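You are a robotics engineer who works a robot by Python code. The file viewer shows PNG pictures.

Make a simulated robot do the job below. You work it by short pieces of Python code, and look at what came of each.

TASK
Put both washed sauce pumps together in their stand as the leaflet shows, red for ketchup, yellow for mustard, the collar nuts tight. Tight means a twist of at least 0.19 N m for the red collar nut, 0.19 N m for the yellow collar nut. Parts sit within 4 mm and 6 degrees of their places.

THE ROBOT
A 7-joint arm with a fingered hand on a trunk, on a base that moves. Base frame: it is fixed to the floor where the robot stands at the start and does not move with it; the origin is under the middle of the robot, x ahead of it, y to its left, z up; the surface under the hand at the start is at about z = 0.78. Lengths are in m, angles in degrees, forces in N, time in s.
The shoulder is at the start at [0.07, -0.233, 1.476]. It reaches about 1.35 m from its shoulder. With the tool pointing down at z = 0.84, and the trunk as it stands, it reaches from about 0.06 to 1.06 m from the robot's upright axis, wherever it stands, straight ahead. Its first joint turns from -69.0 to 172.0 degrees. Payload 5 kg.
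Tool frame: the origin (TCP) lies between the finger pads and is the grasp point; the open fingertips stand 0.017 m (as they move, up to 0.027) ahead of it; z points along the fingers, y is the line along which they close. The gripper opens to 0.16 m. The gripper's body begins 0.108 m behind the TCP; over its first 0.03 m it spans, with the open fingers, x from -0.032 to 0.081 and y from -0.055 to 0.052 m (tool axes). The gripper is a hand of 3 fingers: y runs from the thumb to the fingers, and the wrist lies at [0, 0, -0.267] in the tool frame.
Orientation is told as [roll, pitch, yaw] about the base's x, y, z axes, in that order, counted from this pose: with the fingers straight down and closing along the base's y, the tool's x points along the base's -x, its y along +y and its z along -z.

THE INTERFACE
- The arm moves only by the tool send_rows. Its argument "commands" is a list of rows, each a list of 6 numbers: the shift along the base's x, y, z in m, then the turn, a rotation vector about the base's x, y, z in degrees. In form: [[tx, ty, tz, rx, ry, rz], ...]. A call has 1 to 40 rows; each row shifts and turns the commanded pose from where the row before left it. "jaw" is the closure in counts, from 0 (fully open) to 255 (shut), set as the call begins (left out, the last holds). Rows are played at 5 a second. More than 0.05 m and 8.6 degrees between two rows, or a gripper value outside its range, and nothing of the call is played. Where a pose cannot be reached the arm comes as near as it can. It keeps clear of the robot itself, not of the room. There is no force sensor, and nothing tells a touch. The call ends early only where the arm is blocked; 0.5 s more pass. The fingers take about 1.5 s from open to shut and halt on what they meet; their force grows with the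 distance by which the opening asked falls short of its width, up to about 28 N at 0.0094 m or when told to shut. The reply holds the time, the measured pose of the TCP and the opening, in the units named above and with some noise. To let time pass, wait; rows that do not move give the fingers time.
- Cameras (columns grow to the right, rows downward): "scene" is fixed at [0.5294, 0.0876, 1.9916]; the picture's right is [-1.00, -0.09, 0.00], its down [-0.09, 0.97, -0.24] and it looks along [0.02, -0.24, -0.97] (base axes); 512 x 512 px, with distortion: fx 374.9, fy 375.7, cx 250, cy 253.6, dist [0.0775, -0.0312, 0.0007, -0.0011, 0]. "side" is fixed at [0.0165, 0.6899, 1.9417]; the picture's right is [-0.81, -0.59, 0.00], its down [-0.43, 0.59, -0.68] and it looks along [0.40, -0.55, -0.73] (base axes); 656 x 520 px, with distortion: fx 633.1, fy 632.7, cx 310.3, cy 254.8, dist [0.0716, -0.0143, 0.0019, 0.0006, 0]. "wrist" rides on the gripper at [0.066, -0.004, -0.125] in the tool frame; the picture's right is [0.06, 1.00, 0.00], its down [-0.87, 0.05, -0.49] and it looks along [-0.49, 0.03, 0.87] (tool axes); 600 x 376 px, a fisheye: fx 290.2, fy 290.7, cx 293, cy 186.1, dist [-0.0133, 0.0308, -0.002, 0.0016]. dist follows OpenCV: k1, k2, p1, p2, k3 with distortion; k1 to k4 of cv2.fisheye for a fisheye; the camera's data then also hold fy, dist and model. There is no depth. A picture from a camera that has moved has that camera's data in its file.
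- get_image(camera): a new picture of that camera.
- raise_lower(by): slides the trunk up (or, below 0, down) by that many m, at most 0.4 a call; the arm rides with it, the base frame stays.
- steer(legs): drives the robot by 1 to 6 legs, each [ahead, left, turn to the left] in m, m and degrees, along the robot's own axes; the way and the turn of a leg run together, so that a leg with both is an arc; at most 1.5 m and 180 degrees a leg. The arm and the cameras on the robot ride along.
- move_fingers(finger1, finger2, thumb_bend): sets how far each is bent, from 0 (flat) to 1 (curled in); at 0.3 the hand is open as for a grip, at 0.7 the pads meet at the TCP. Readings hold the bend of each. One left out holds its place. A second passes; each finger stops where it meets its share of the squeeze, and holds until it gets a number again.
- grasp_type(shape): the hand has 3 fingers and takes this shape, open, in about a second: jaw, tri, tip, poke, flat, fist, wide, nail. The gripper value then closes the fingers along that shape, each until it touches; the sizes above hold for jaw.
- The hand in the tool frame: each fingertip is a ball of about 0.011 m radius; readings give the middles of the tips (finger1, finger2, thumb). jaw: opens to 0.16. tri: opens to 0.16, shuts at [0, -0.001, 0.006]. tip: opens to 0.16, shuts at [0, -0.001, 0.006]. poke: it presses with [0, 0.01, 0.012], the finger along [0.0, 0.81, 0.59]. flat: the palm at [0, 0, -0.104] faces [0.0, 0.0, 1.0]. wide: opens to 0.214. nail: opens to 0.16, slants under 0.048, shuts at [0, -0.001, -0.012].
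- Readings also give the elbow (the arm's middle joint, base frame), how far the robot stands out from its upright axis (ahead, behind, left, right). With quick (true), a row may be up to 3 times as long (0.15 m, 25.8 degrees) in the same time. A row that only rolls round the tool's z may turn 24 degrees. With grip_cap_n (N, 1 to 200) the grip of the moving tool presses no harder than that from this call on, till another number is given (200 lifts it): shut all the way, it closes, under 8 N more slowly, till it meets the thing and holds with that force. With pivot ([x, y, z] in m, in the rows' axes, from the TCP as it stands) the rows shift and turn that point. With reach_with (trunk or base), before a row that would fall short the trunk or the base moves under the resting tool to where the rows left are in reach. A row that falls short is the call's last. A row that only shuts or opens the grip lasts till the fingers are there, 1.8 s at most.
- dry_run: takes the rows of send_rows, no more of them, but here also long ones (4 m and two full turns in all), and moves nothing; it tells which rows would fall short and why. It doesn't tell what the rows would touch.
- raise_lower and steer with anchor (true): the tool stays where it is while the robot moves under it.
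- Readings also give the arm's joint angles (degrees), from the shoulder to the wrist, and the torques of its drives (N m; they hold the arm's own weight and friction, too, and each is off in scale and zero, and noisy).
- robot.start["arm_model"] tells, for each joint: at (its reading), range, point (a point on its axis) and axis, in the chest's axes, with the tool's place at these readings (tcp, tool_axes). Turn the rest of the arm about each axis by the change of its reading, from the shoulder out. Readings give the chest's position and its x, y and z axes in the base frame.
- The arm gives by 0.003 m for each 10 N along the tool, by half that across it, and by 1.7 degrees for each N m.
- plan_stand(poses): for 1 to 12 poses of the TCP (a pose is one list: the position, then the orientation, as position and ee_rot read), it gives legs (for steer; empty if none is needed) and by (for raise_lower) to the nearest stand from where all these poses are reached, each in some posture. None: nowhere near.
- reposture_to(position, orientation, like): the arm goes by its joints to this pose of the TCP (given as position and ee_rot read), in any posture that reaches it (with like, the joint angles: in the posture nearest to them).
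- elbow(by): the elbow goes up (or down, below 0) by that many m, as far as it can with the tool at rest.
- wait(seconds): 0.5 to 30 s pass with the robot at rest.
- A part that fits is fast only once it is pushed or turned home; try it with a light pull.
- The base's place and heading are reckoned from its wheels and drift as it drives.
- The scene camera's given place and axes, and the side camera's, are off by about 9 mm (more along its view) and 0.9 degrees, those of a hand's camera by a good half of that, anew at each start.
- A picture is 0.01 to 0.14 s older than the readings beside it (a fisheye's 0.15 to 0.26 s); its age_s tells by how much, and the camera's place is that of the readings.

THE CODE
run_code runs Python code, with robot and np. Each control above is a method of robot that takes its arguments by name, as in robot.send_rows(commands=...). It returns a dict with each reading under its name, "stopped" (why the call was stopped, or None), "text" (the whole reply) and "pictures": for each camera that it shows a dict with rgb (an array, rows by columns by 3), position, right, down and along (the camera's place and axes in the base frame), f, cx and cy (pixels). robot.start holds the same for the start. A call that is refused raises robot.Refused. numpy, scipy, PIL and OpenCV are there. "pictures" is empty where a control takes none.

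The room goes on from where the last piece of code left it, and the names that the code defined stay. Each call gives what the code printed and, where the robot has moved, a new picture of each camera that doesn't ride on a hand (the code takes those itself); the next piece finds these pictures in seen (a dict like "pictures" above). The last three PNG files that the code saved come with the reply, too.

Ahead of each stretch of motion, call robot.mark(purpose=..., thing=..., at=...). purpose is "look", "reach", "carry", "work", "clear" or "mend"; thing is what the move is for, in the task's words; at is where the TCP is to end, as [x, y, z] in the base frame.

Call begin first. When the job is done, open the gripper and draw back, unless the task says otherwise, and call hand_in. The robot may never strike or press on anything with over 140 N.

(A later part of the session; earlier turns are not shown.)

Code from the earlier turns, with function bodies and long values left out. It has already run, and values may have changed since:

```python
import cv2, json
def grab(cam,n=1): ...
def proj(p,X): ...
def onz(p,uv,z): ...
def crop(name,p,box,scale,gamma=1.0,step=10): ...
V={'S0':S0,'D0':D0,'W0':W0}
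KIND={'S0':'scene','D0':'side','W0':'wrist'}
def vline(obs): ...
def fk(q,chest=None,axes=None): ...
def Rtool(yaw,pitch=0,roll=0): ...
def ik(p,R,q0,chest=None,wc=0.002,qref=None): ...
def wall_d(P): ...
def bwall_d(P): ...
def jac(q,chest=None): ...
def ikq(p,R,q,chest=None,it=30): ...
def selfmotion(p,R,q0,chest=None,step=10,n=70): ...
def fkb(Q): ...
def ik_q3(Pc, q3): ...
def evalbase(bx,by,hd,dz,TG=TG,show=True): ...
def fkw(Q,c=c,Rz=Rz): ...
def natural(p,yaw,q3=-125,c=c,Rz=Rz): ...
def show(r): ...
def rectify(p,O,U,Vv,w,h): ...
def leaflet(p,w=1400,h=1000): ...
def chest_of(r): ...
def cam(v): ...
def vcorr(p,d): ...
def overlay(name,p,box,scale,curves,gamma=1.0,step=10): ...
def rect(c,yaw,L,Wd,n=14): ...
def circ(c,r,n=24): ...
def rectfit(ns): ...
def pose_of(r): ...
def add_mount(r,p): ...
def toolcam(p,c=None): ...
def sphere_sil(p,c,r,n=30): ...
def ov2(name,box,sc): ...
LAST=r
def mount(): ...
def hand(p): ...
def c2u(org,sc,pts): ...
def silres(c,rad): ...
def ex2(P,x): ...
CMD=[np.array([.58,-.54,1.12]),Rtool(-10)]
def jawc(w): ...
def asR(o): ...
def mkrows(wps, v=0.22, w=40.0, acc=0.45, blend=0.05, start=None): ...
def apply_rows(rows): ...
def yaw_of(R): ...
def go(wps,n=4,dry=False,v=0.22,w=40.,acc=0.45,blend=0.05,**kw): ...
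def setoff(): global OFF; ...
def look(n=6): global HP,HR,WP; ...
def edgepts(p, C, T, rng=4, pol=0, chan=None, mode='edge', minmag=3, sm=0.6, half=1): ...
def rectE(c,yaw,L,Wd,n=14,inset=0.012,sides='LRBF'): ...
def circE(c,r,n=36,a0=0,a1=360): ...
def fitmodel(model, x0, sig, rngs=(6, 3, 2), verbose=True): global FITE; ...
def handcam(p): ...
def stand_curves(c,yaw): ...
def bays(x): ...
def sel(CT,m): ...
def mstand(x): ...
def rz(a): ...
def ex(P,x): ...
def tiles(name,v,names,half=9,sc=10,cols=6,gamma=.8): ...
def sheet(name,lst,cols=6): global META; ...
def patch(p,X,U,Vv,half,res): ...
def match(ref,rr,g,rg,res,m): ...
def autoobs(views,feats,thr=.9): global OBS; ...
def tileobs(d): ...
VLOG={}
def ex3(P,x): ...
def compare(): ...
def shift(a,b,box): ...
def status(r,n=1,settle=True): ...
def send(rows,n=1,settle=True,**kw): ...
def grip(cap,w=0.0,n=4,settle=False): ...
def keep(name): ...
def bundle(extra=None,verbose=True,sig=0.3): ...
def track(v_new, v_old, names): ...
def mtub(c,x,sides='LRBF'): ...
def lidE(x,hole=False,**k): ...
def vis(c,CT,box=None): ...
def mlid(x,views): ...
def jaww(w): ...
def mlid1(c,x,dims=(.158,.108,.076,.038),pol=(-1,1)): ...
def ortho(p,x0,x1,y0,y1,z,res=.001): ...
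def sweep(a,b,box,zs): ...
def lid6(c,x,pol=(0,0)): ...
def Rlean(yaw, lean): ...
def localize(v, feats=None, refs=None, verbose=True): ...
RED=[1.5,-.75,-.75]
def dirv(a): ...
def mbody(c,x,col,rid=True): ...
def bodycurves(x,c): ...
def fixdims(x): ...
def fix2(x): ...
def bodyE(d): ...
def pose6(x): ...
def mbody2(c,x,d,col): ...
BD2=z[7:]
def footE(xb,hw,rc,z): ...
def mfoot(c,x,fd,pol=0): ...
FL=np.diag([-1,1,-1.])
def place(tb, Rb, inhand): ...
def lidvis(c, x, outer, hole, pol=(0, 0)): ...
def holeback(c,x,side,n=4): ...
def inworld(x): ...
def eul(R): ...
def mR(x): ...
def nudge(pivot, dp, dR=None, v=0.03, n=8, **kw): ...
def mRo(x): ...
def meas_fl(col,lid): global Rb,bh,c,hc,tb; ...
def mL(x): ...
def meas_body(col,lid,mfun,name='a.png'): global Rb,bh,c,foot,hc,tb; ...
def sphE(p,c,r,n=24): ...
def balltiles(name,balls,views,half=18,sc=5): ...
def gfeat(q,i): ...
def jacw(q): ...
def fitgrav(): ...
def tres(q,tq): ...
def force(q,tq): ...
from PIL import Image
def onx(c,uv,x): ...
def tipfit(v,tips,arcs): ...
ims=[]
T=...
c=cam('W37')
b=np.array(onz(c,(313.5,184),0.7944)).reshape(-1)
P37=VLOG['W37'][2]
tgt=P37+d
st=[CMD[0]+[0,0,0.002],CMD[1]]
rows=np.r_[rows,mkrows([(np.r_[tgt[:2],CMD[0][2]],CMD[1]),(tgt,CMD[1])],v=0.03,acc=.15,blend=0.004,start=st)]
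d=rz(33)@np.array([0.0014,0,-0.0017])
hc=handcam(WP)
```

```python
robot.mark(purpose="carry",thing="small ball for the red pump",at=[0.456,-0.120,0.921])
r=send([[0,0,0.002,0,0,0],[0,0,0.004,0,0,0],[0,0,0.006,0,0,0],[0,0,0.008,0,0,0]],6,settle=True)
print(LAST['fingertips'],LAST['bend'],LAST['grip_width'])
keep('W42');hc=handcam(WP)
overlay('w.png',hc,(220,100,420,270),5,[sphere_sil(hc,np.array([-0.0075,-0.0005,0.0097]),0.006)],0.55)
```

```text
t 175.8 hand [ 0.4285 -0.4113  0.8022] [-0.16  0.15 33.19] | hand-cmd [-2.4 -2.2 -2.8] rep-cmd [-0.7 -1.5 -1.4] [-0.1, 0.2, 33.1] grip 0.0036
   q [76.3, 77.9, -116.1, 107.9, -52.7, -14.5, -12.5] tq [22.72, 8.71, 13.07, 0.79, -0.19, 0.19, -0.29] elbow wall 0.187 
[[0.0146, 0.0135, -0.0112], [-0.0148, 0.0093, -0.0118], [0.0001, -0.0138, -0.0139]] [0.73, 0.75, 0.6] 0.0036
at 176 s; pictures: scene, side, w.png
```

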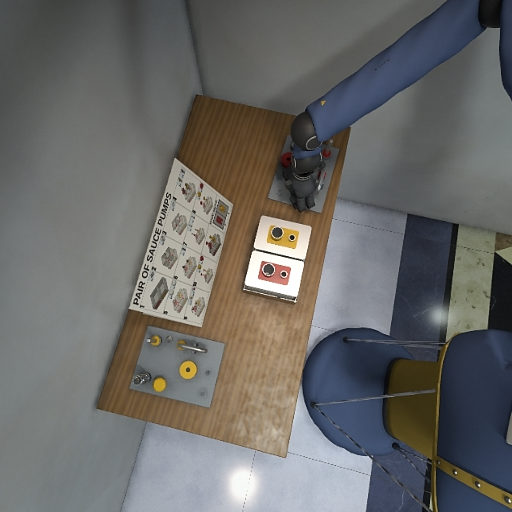

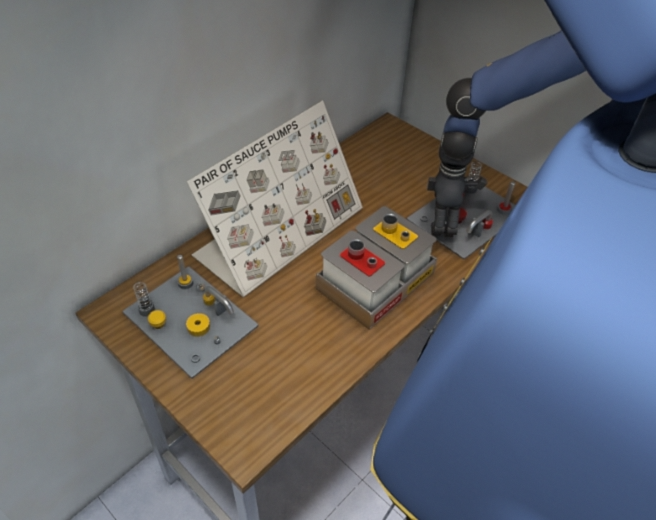

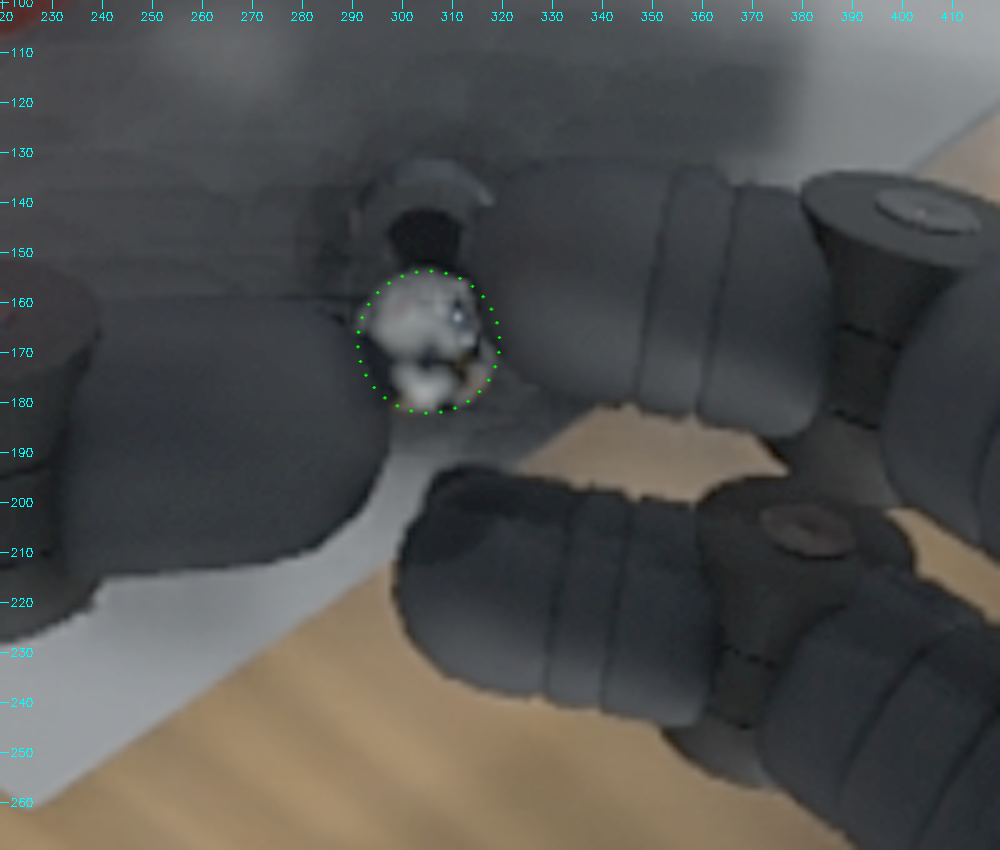

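```python
r=robot.wait(seconds=1.0);print(r['fingertips'],r['t'])
p=grab('wrist',6)
a=overlay(None,hc,(270,135,340,205),8,[sphere_sil(hc,np.array([-0.0075,-0.0005,0.0097]),0.006)],0.55)
hc2=handcam(p)
b=overlay(None,hc2,(270,135,340,205),8,[sphere_sil(hc2,np.array([-0.0075,-0.0005,0.0097]),0.006)],0.55)
Image.fromarray(np.hstack([a,b])).save('w.png')
```

```text
[[0.0146, 0.0135, -0.0112], [-0.0148, 0.0093, -0.0118], [0.0001, -0.0138, -0.0139]] 176.8
at 177 s; pictures: scene, side, w.png
```

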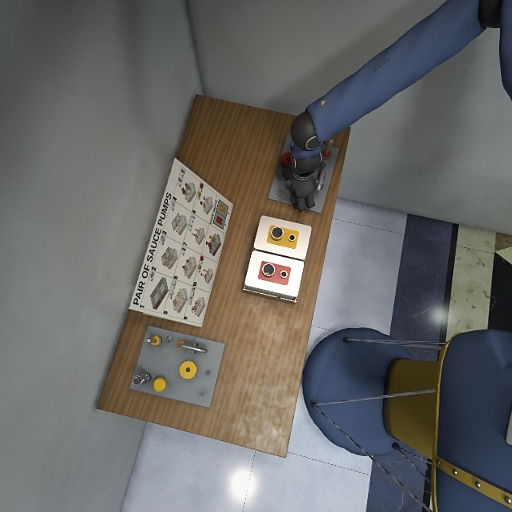

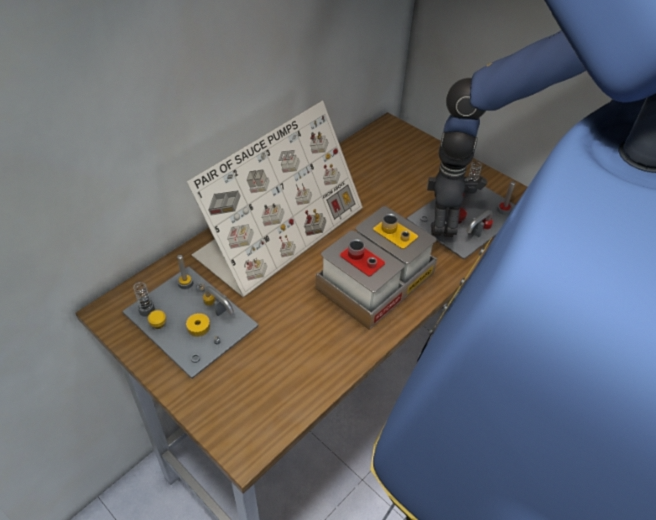

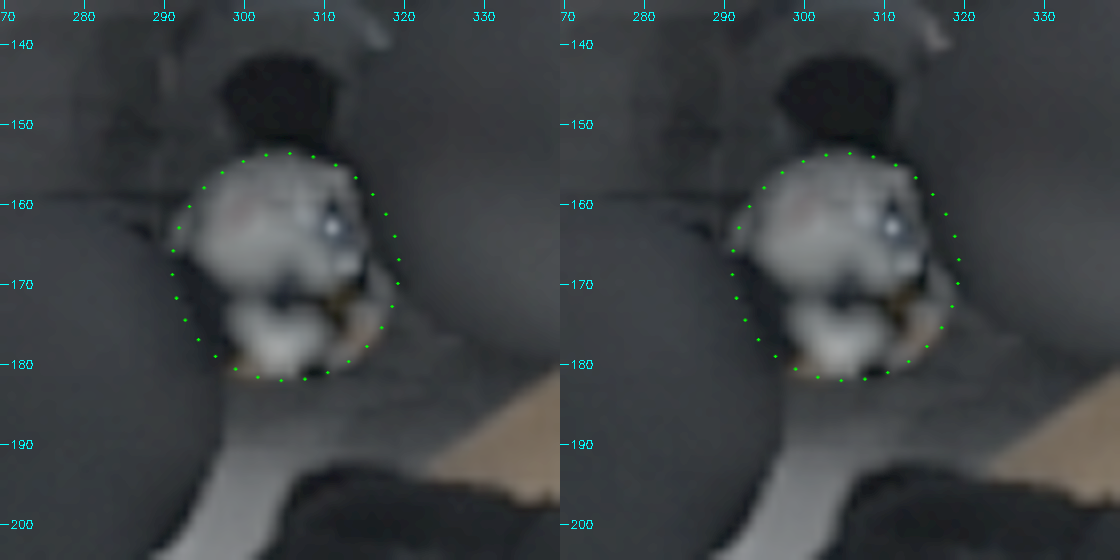

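```python
OFF=np.array([-0.0003,-0.002,-0.0013])
inb=np.array([-0.0075,-0.0008,0.009])
outR=np.array([0.5015,-0.1265,0.932])+0.0458*dirv(172.1)+[0,0,-0.0163]
print(outR)
yw=160
tgt=outR+[0,0,0.026]-rz(yw)@inb
print(tgt)
r=go([((0.43,-0.405,0.90),50),((0.435,-0.36,0.97),75),((tgt[0],tgt[1]-0.005,0.975),yw-5),(tgt,yw,0.07)],n=6,v=0.16,acc=0.25)
print(LAST['fingertips'],LAST['grip_width'])
keep('W43')
c=cam('W43')
bt=np.array([0.5015,-0.1265,0.932])
overlay('w.png',c,(200,0,420,220),5,[circ(bt,0.0179,48),circ(outR,0.0099,36),circ(outR,0.0075,36),sphere_sil(c,HP+rz(yw)@inb,0.006)],0.7)
```

```text
[ 0.4561 -0.1202  0.9157]
[ 0.4488 -0.1184  0.9327]
t 181.9 hand [ 0.4497 -0.1189  0.9323] [ -0.33  -0.07 159.73] | hand-cmd [ 0.6 -2.5 -1.7] rep-cmd [ 0.6 -1.8 -0.6] [-0.2, -0.2, 159.7] grip 0.0036
   q [84.9, 57.2, -112.9, 131.6, -70.9, -19.8, -93.4] tq [32.26, 1.89, 12.79, 2.16, -0.12, 0.27, -0.19] elbow wall 0.285 
[[0.0146, 0.0135, -0.0112], [-0.0148, 0.0093, -0.0118], [0.0001, -0.0138, -0.0139]] 0.0036
at 182 s; pictures: scene, side, w.png
```

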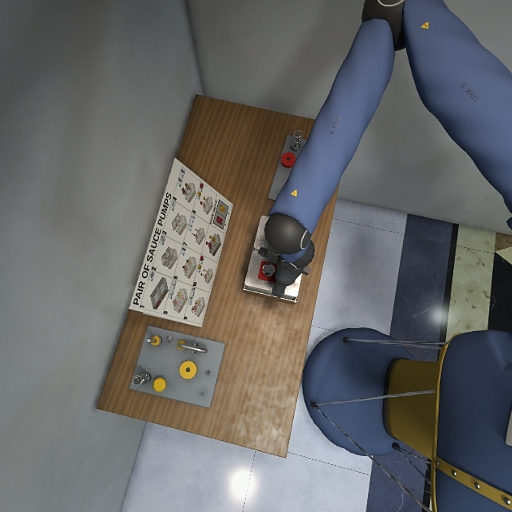

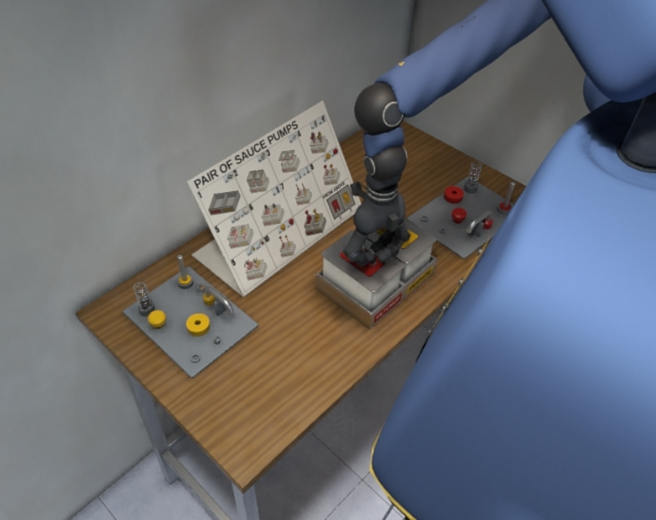

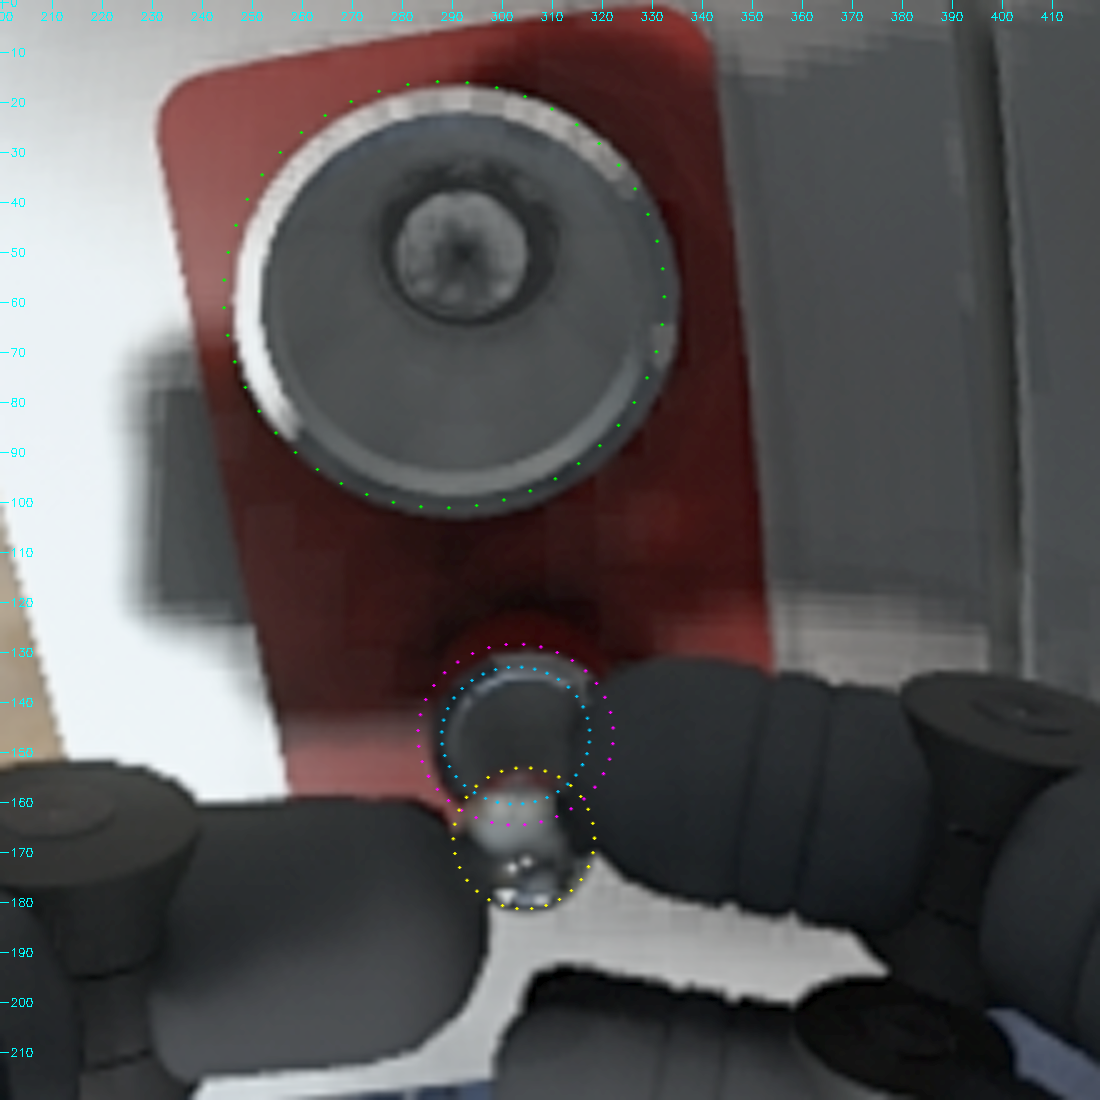

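```python
c=cam('W43')
xb=fitmodel(lambda x:mbody2(c,x,BD2,RED),[0.5015,-0.1265,0.932,172.1],[.003,.003,.001,1.5])
o=xb[:3]+0.0458*dirv(xb[3])+[0,0,-0.0163];bw=HP+HR@FL@inb
print('outlet',o,'ball',bw,'diff',(o-bw)*1000)
overlay('w.png',c,(260,110,350,200),10,[circ(o,0.0099,36),circ(o,0.0075,36),sphere_sil(c,bw,0.006)],0.5)
```

```text
fit [  0.5007  -0.1274   0.9334 172.081 ] n [25, 36, 18, 4, 6] med res 0.10 sd [0.     0.     0.0001 0.1472]
outlet [ 0.4553 -0.1211  0.9171] ball [ 0.457  -0.1208  0.9413] diff [ -1.7047  -0.3274 -24.1193]
at 182 s; pictures: w.png
```

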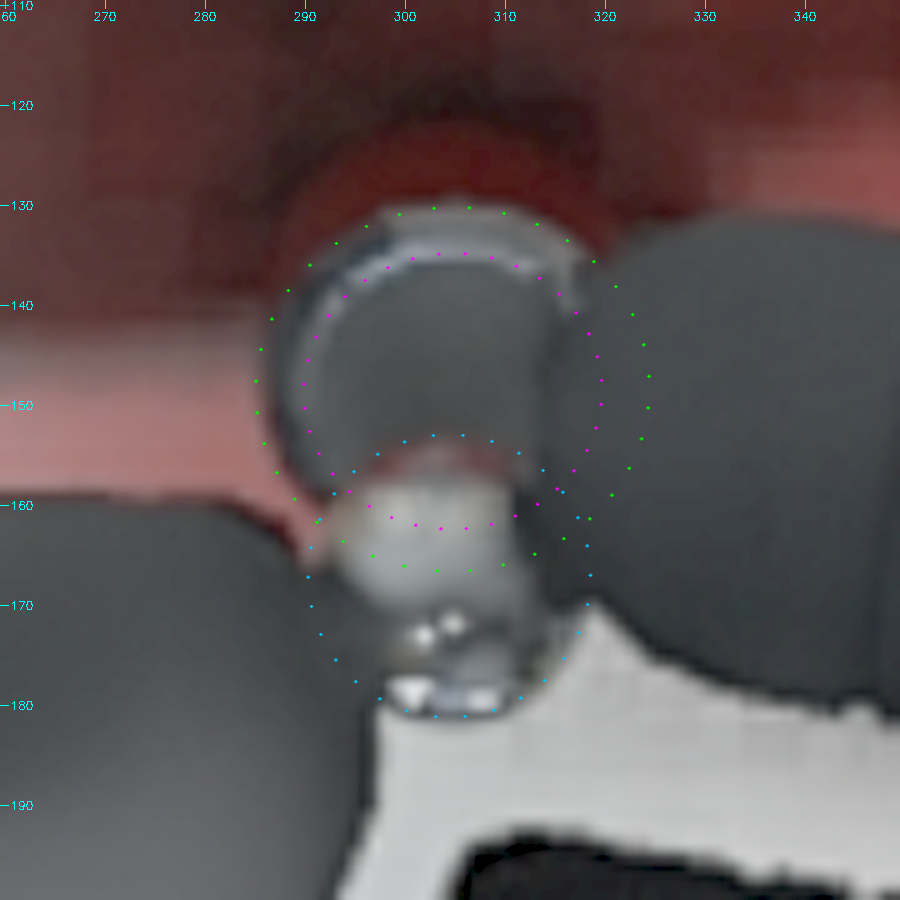

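```python
r=send(mkrows([(CMD[0]+np.array([-0.0017,-0.0003,-0.0125]),CMD[1])],v=0.03,acc=.15),6)
keep('W44');c=cam('W44')
xb=fitmodel(lambda x:mbody2(c,x,BD2,RED),[0.5015,-0.1265,0.932,172.1],[.003,.003,.001,1.5])
o=xb[:3]+0.0458*dirv(xb[3])+[0,0,-0.0163];bw=HP+HR@FL@inb
print('outlet',o,'ball',bw,'diff',(o-bw)*1000)
overlay('w.png',c,(260,110,350,200),10,[circ(o,0.0099,36),circ(o,0.0075,36),sphere_sil(c,bw,0.006)],0.5)
```

```text
t 183.7 hand [ 0.4475 -0.1175  0.9195] [ -0.27  -0.16 159.71] | hand-cmd [ 0.1 -0.8 -2. ] rep-cmd [ 0.2 -1.3 -1.5] [-0.2, -0.3, 159.7] grip 0.0036
   q [83.7, 57.1, -113.1, 131.1, -70.1, -20.9, -94.1] tq [32.66, 3.32, 12.21, 2.45, -0.17, 0.06, -0.33] elbow wall 0.287 
fit [  0.5013  -0.1263   0.9325 172.1112] n [19, 36, 21, 4, 5] med res 0.12 sd [0.     0.     0.0001 0.1078]
outlet [ 0.456  -0.12    0.9162] ball [ 0.4548 -0.1194  0.9285] diff [  1.1774  -0.594  -12.2956]
at 184 s; pictures: scene, side, w.png
```

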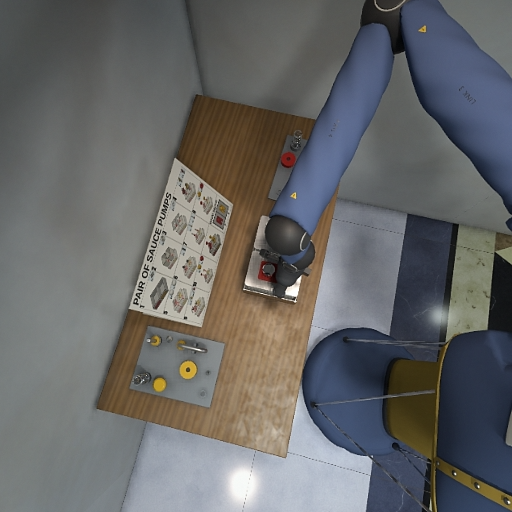

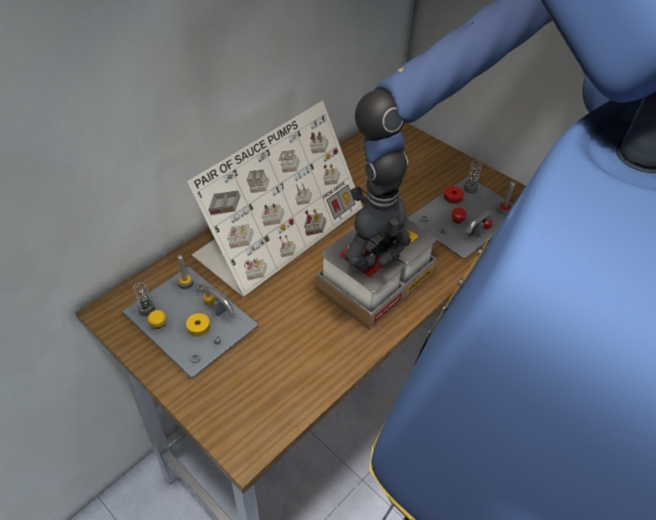

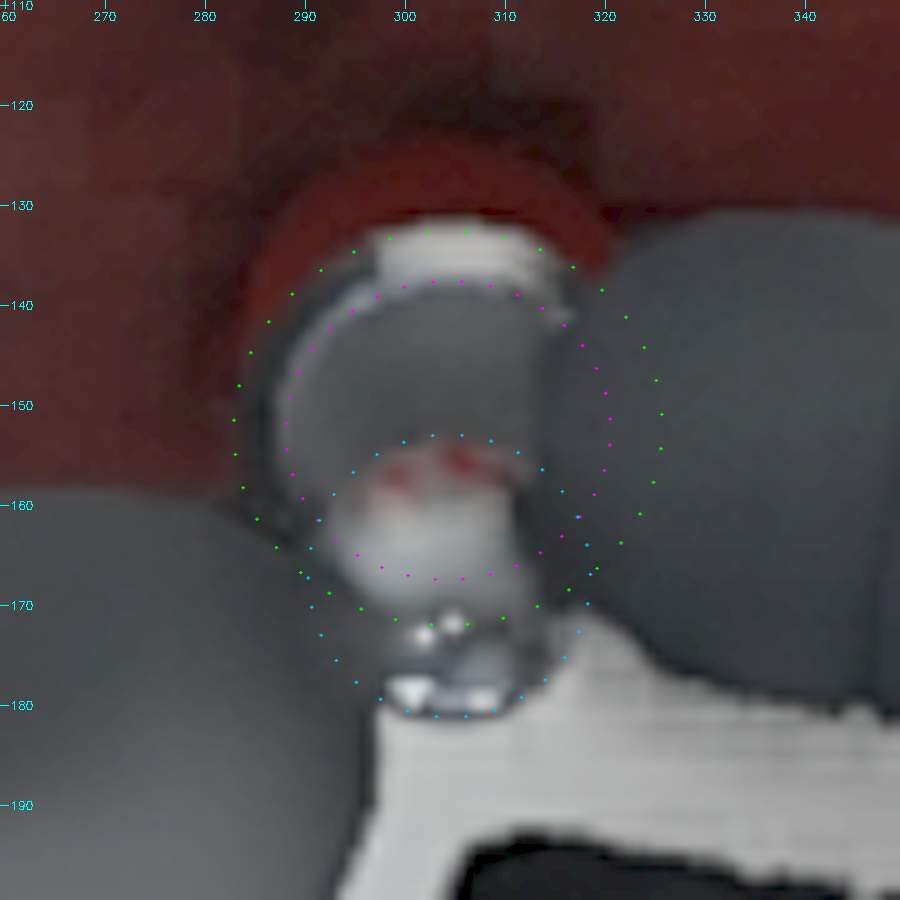

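```python
r=send([[0.0008,-0.0004,-0.0015,0,0,0]],1,settle=False)
robot.mark(purpose="clear",thing="small ball for the red pump",at=[0.448,-0.118,0.918])
r=send([[0]*6],6,settle=True,jaw=jawc(0.024))
keep('W45');c=cam('W45')
crop('w.png',c,(200,0,420,220),5,0.6)
```

```text
t 184.1 hand [ 0.4484 -0.1179  0.9173] [ -0.23  -0.14 159.68] | hand-cmd [ 0.2 -0.8 -2.7] rep-cmd [-1.1  0.6 -0.2] [-0.2, -0.3, 159.7] grip 0.0036
   q [83.6, 57.1, -113.1, 130.9, -70.0, -21.0, -94.3] tq [32.83, 3.52, 11.6, 3.59, -0.05, -0.01, -0.41] elbow wall 0.285 
t 186.0 hand [ 0.4484 -0.1179  0.9174] [ -0.23  -0.12 159.67] | hand-cmd [ 0.1 -0.8 -2.6] rep-cmd [-1.2  0.5 -0.1] [-0.2, -0.2, 159.7] grip 0.0229
   q [83.6, 57.1, -113.1, 130.9, -70.0, -21.0, -94.3] tq [32.67, 3.37, 12.61, 3.07, -0.13, 0.2, -0.35] elbow wall 0.285
at 186 s; pictures: scene, side, w.png
```

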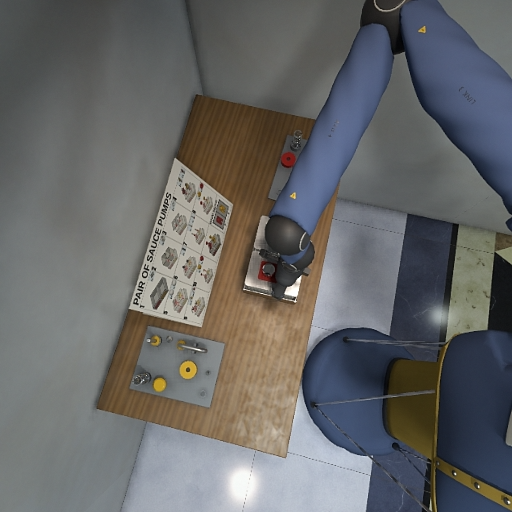

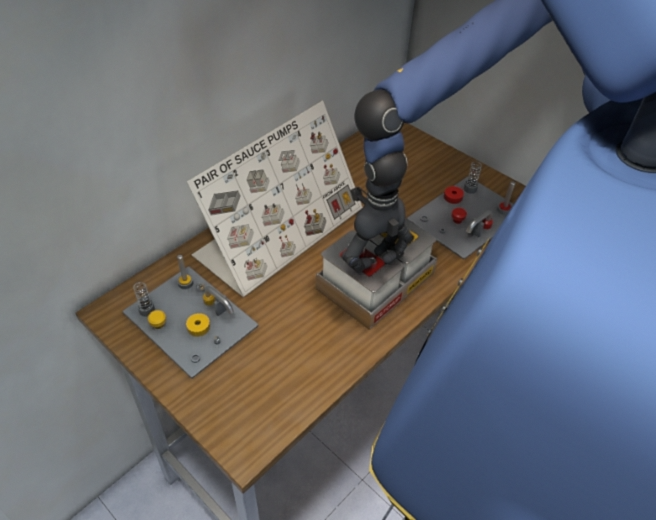

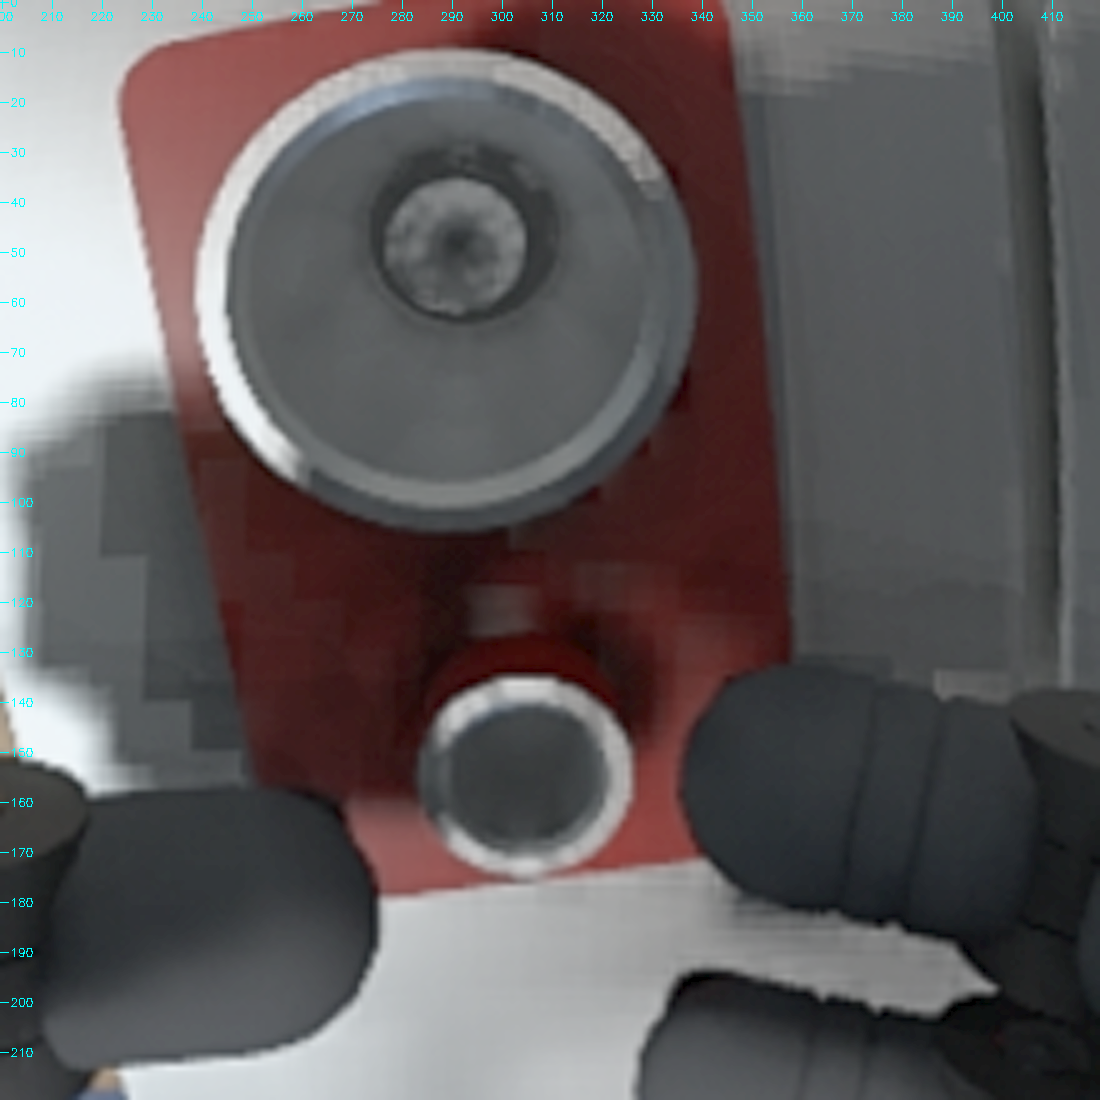

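```python
X=np.array([0.7824,0.0895,0.7925])
good=[]
for v in V:
    try: c=cam(v)
    except Exception as e: continue
    d=X-c['position'];u=proj(c,X)[0]
    if d@c['along']>0 and 5<u[0]<c['rgb'].shape[1]-5 and 5<u[1]<c['rgb'].shape[0]-5:
        print(v,KIND.get(v),c['position'].round(3),u.round(0),round(np.linalg.norm(d),3));good.append((np.linalg.norm(d),v,u))
good.sort(key=lambda k:k[0])
ims=[]
for d,v,u in good[:6]:
    c=cam(v);h=int(0.11/d*290);s=np.linspace(-h,h,500);A,B=np.meshgrid(u[0]+s,u[1]+s)
    im=cv2.remap(c['rgb'],A.astype(np.float32),B.astype(np.float32),cv2.INTER_CUBIC);im=np.ascontiguousarray((255*(im/255.)**.7).astype(np.uint8));cv2.putText(im,v,(2,12),0,.5,(0,255,255),1);ims.append(im)
Image.fromarray(np.vstack([np.hstack(ims[:3]),np.hstack(ims[3:6])])).save('w.png')
crop('s.png',grab('side',8),(110,160,290,390),5,0.8)
crop('s2.png',grab('scene',8),(110,280,240,420),7,0.8)
```

```text
S0 scene [0.528 0.086 1.984] [169. 339.] 1.218
D0 side [0.017 0.692 1.935] [200. 287.] 1.501
W0 wrist [ 0.343 -0.57   1.242] [519. 259.] 0.911
W1 wrist [ 0.278 -0.379  1.242] [478. 267.] 0.822
W2 wrist [ 0.519 -0.539  1.237] [569. 167.] 0.814
W4 wrist [ 0.417 -0.122  1.058] [441. 296.] 0.499
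W5 wrist [ 0.42  -0.123  0.999] [451. 324.] 0.468
W6 wrist [ 0.42  -0.124  1.061] [437. 292.] 0.499
W7 wrist [ 0.684 -0.547  1.054] [429. 357.] 0.695
W8 wrist [ 0.462 -0.301  1.07 ] [134. 308.] 0.576
W8b wrist [ 0.462 -0.3    1.065] [133. 309.] 0.573
W9 wrist [ 0.466 -0.299  1.004] [122. 334.] 0.544
W10 wrist [ 0.468 -0.298  1.062] [133. 308.] 0.567
W12 wrist [ 0.466 -0.3    1.041] [129. 319.] 0.56
W14 wrist [ 0.479 -0.187  1.043] [106. 274.] 0.481
W15 wrist [ 0.48  -0.188  1.042] [107. 274.] 0.48
W17 wrist [ 0.483 -0.189  1.043] [106. 276.] 0.48
W18 wrist [ 0.482 -0.188  1.025] [101. 283.] 0.471
W19 wrist [ 0.48  -0.188  1.083] [117. 256.] 0.503
W20 wrist [0.883 0.156 1.079] [363. 133.] 0.311
W21 wrist [0.881 0.155 1.03 ] [374. 148.] 0.266
W22 wrist [0.879 0.154 1.12 ] [355. 117.] 0.347
W34 wrist [ 0.525 -0.185  1.085] [ 83. 206.] 0.477
W35 wrist [ 0.52  -0.185  1.076] [ 78. 209.] 0.474
at 186 s; pictures: w.png, s.png, s2.png
```

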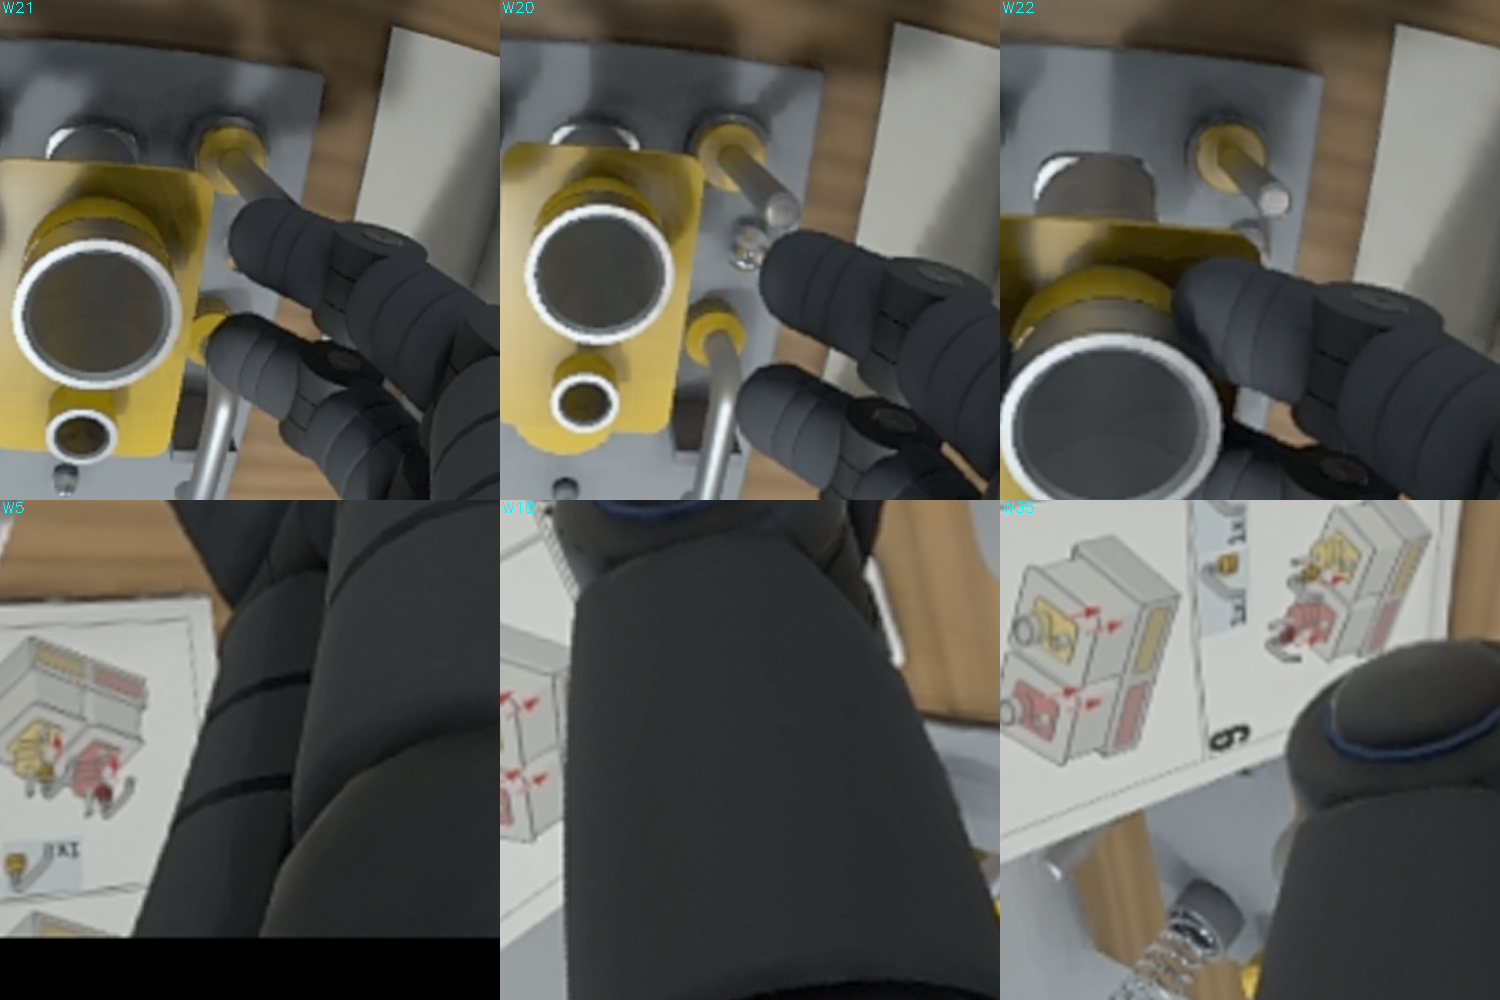

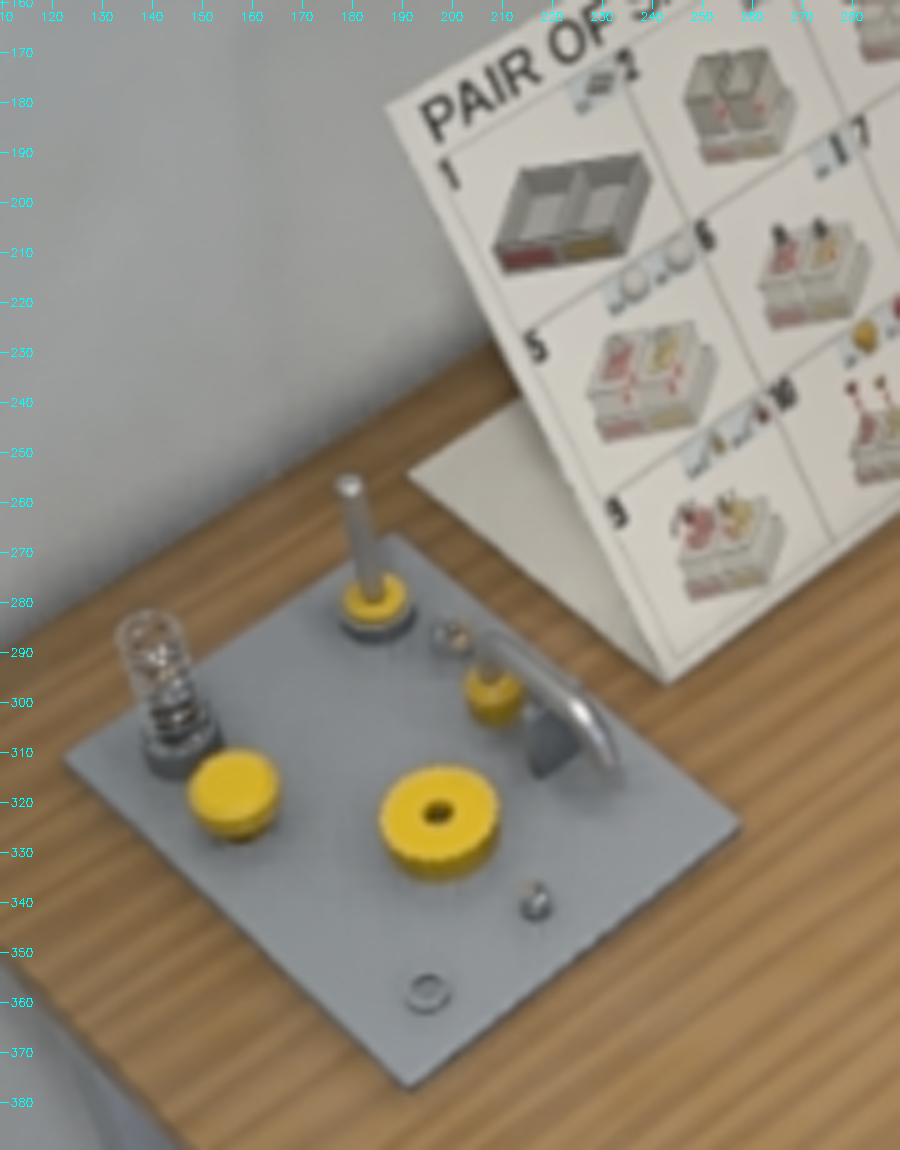

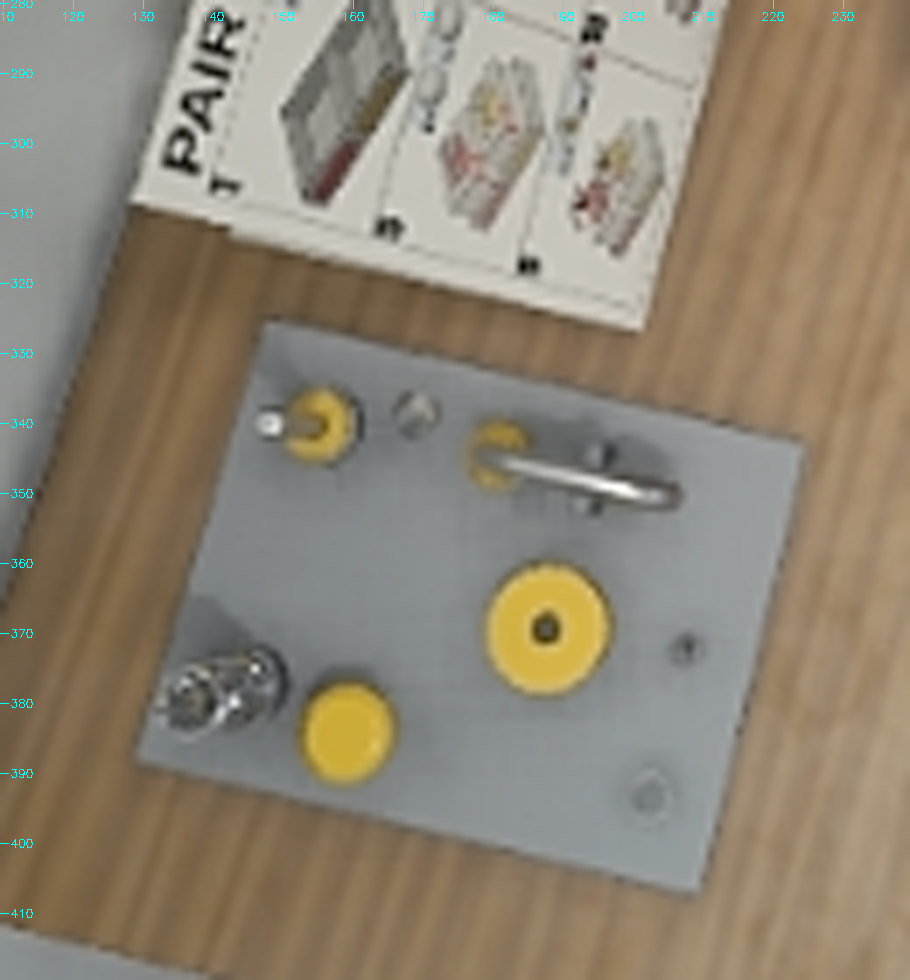

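```python
robot.mark(purpose="reach",thing="big ball for the yellow pump",at=[0.783,0.093,0.786])
U_=dirv(-8);V_=dirv(82)
OFF=np.array([0,-0.002,-0.0015])
bb=np.array([0.7824,0.0895,0.792])
pre=bb+0.045*V_;pre[2]=0.905
r=go([((0.447,-0.1175,0.975),161,0.15),((0.60,0.12,0.99),168),(pre+[0,0,0.04],Rlean(172,4)),(pre,Rlean(172,4),0.1)],n=8,jaw=jawc(0.032),grip_cap_n=28)
print(LAST['fingertips'],LAST['grip_width'])
keep('W46');c=cam('W46')
crop('w.png',c,(0,0,600,376),2.4,0.7,step=50)
```

```text
t 190.3 hand [0.7885 0.1358 0.9034] [  3.67  -0.13 172.09] | hand-cmd [-0.2 -0.2 -3.1] rep-cmd [-0.4 -0.5 -3.1] [3.8, -0.2, 172.0] grip 0.0311
   q [88.0, 13.3, -115.2, 82.0, -68.0, 0.2, -108.0] tq [54.92, 0.58, 15.79, -3.84, -0.36, 0.04, -0.25] elbow wall 0.654 
[[0.0147, 0.0273, -0.0116], [-0.0152, 0.0259, -0.0112], [0.0, -0.028, -0.0133]] 0.0311
at 190 s; pictures: scene, side, w.png
```

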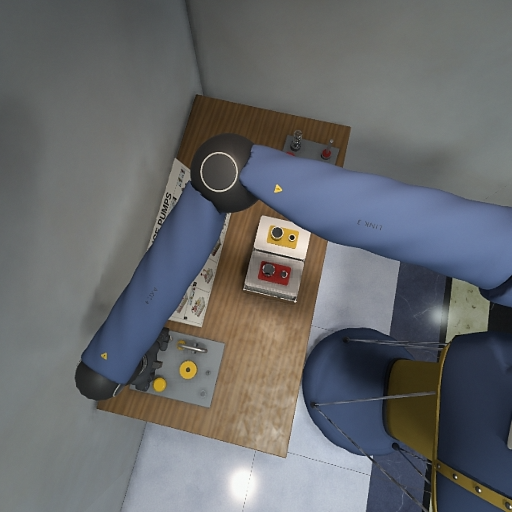

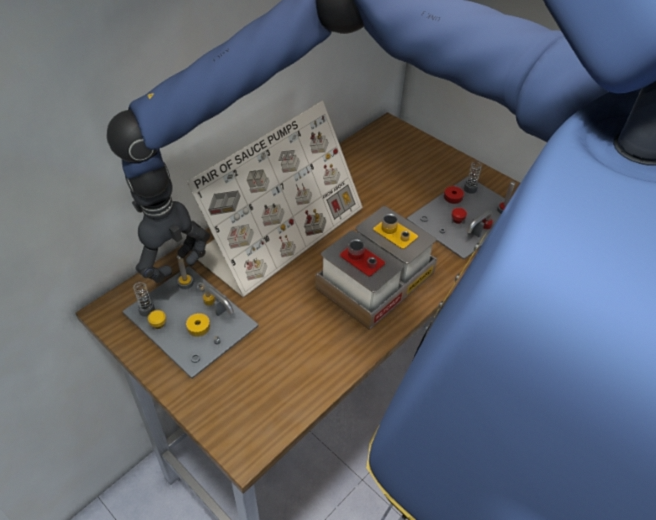

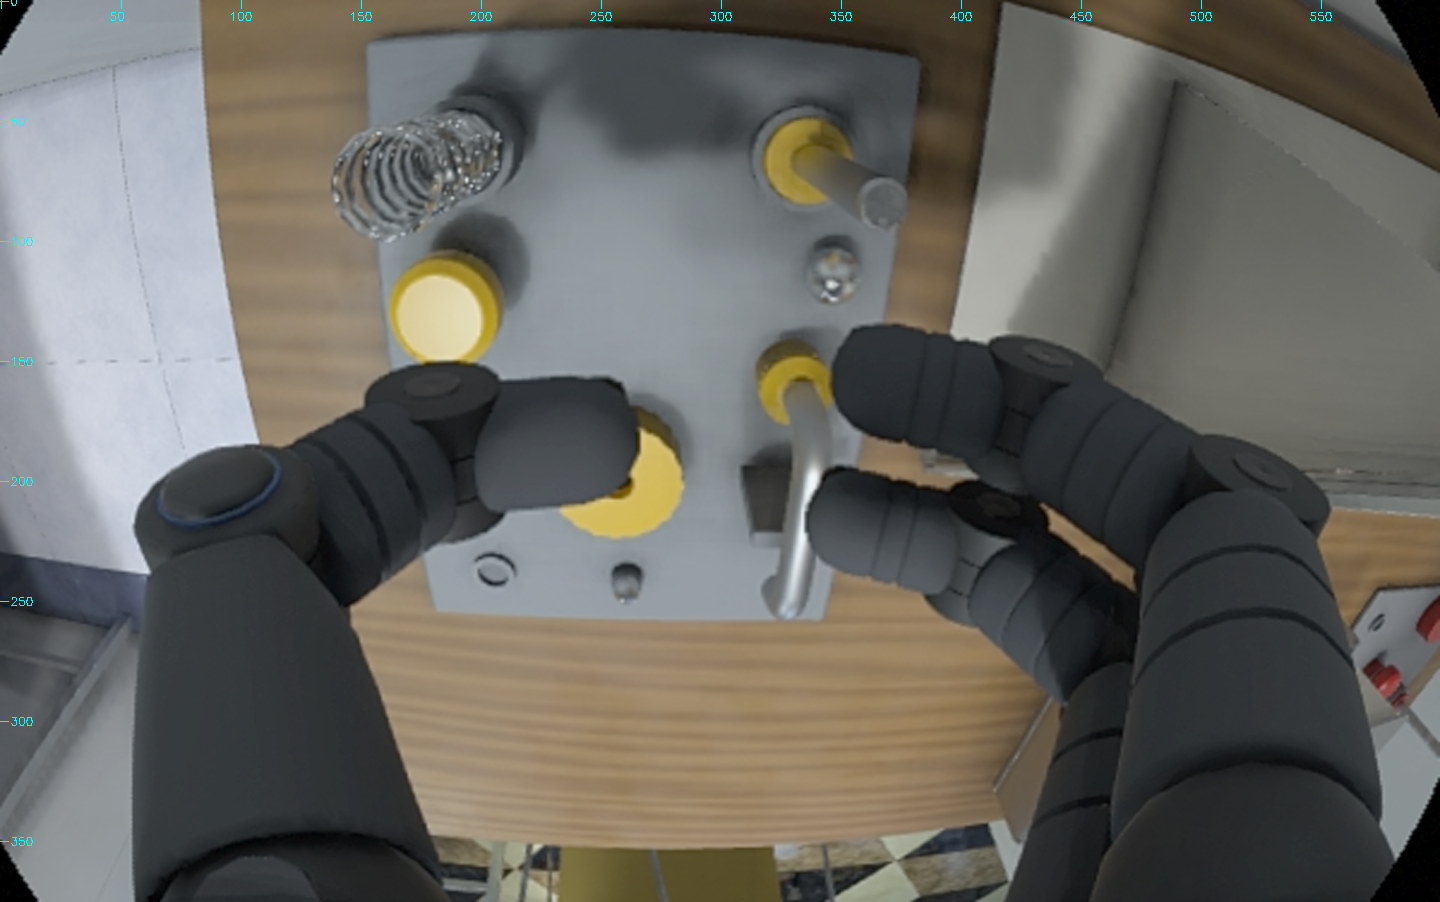

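```python
print(LAST['elbow'],HP-0.267*HR[:,2])
uv=lambda X:np.array([np.array(X).reshape(-1)@U_,np.array(X).reshape(-1)@V_,np.array(X).reshape(-1)[2]])
a=crop(None,c,(290,0,450,210),5,0.7)
b=crop(None,c,(120,20,240,170),7,0.7)
Image.fromarray(np.hstack([a,b])).save('w.png')
crop('w2.png',c,(190,130,420,280),6,0.7)
```

```text
[0.5798, -0.1624, 1.4514] [0.7915 0.1527 1.1698]
at 190 s; pictures: w.png, w2.png
```

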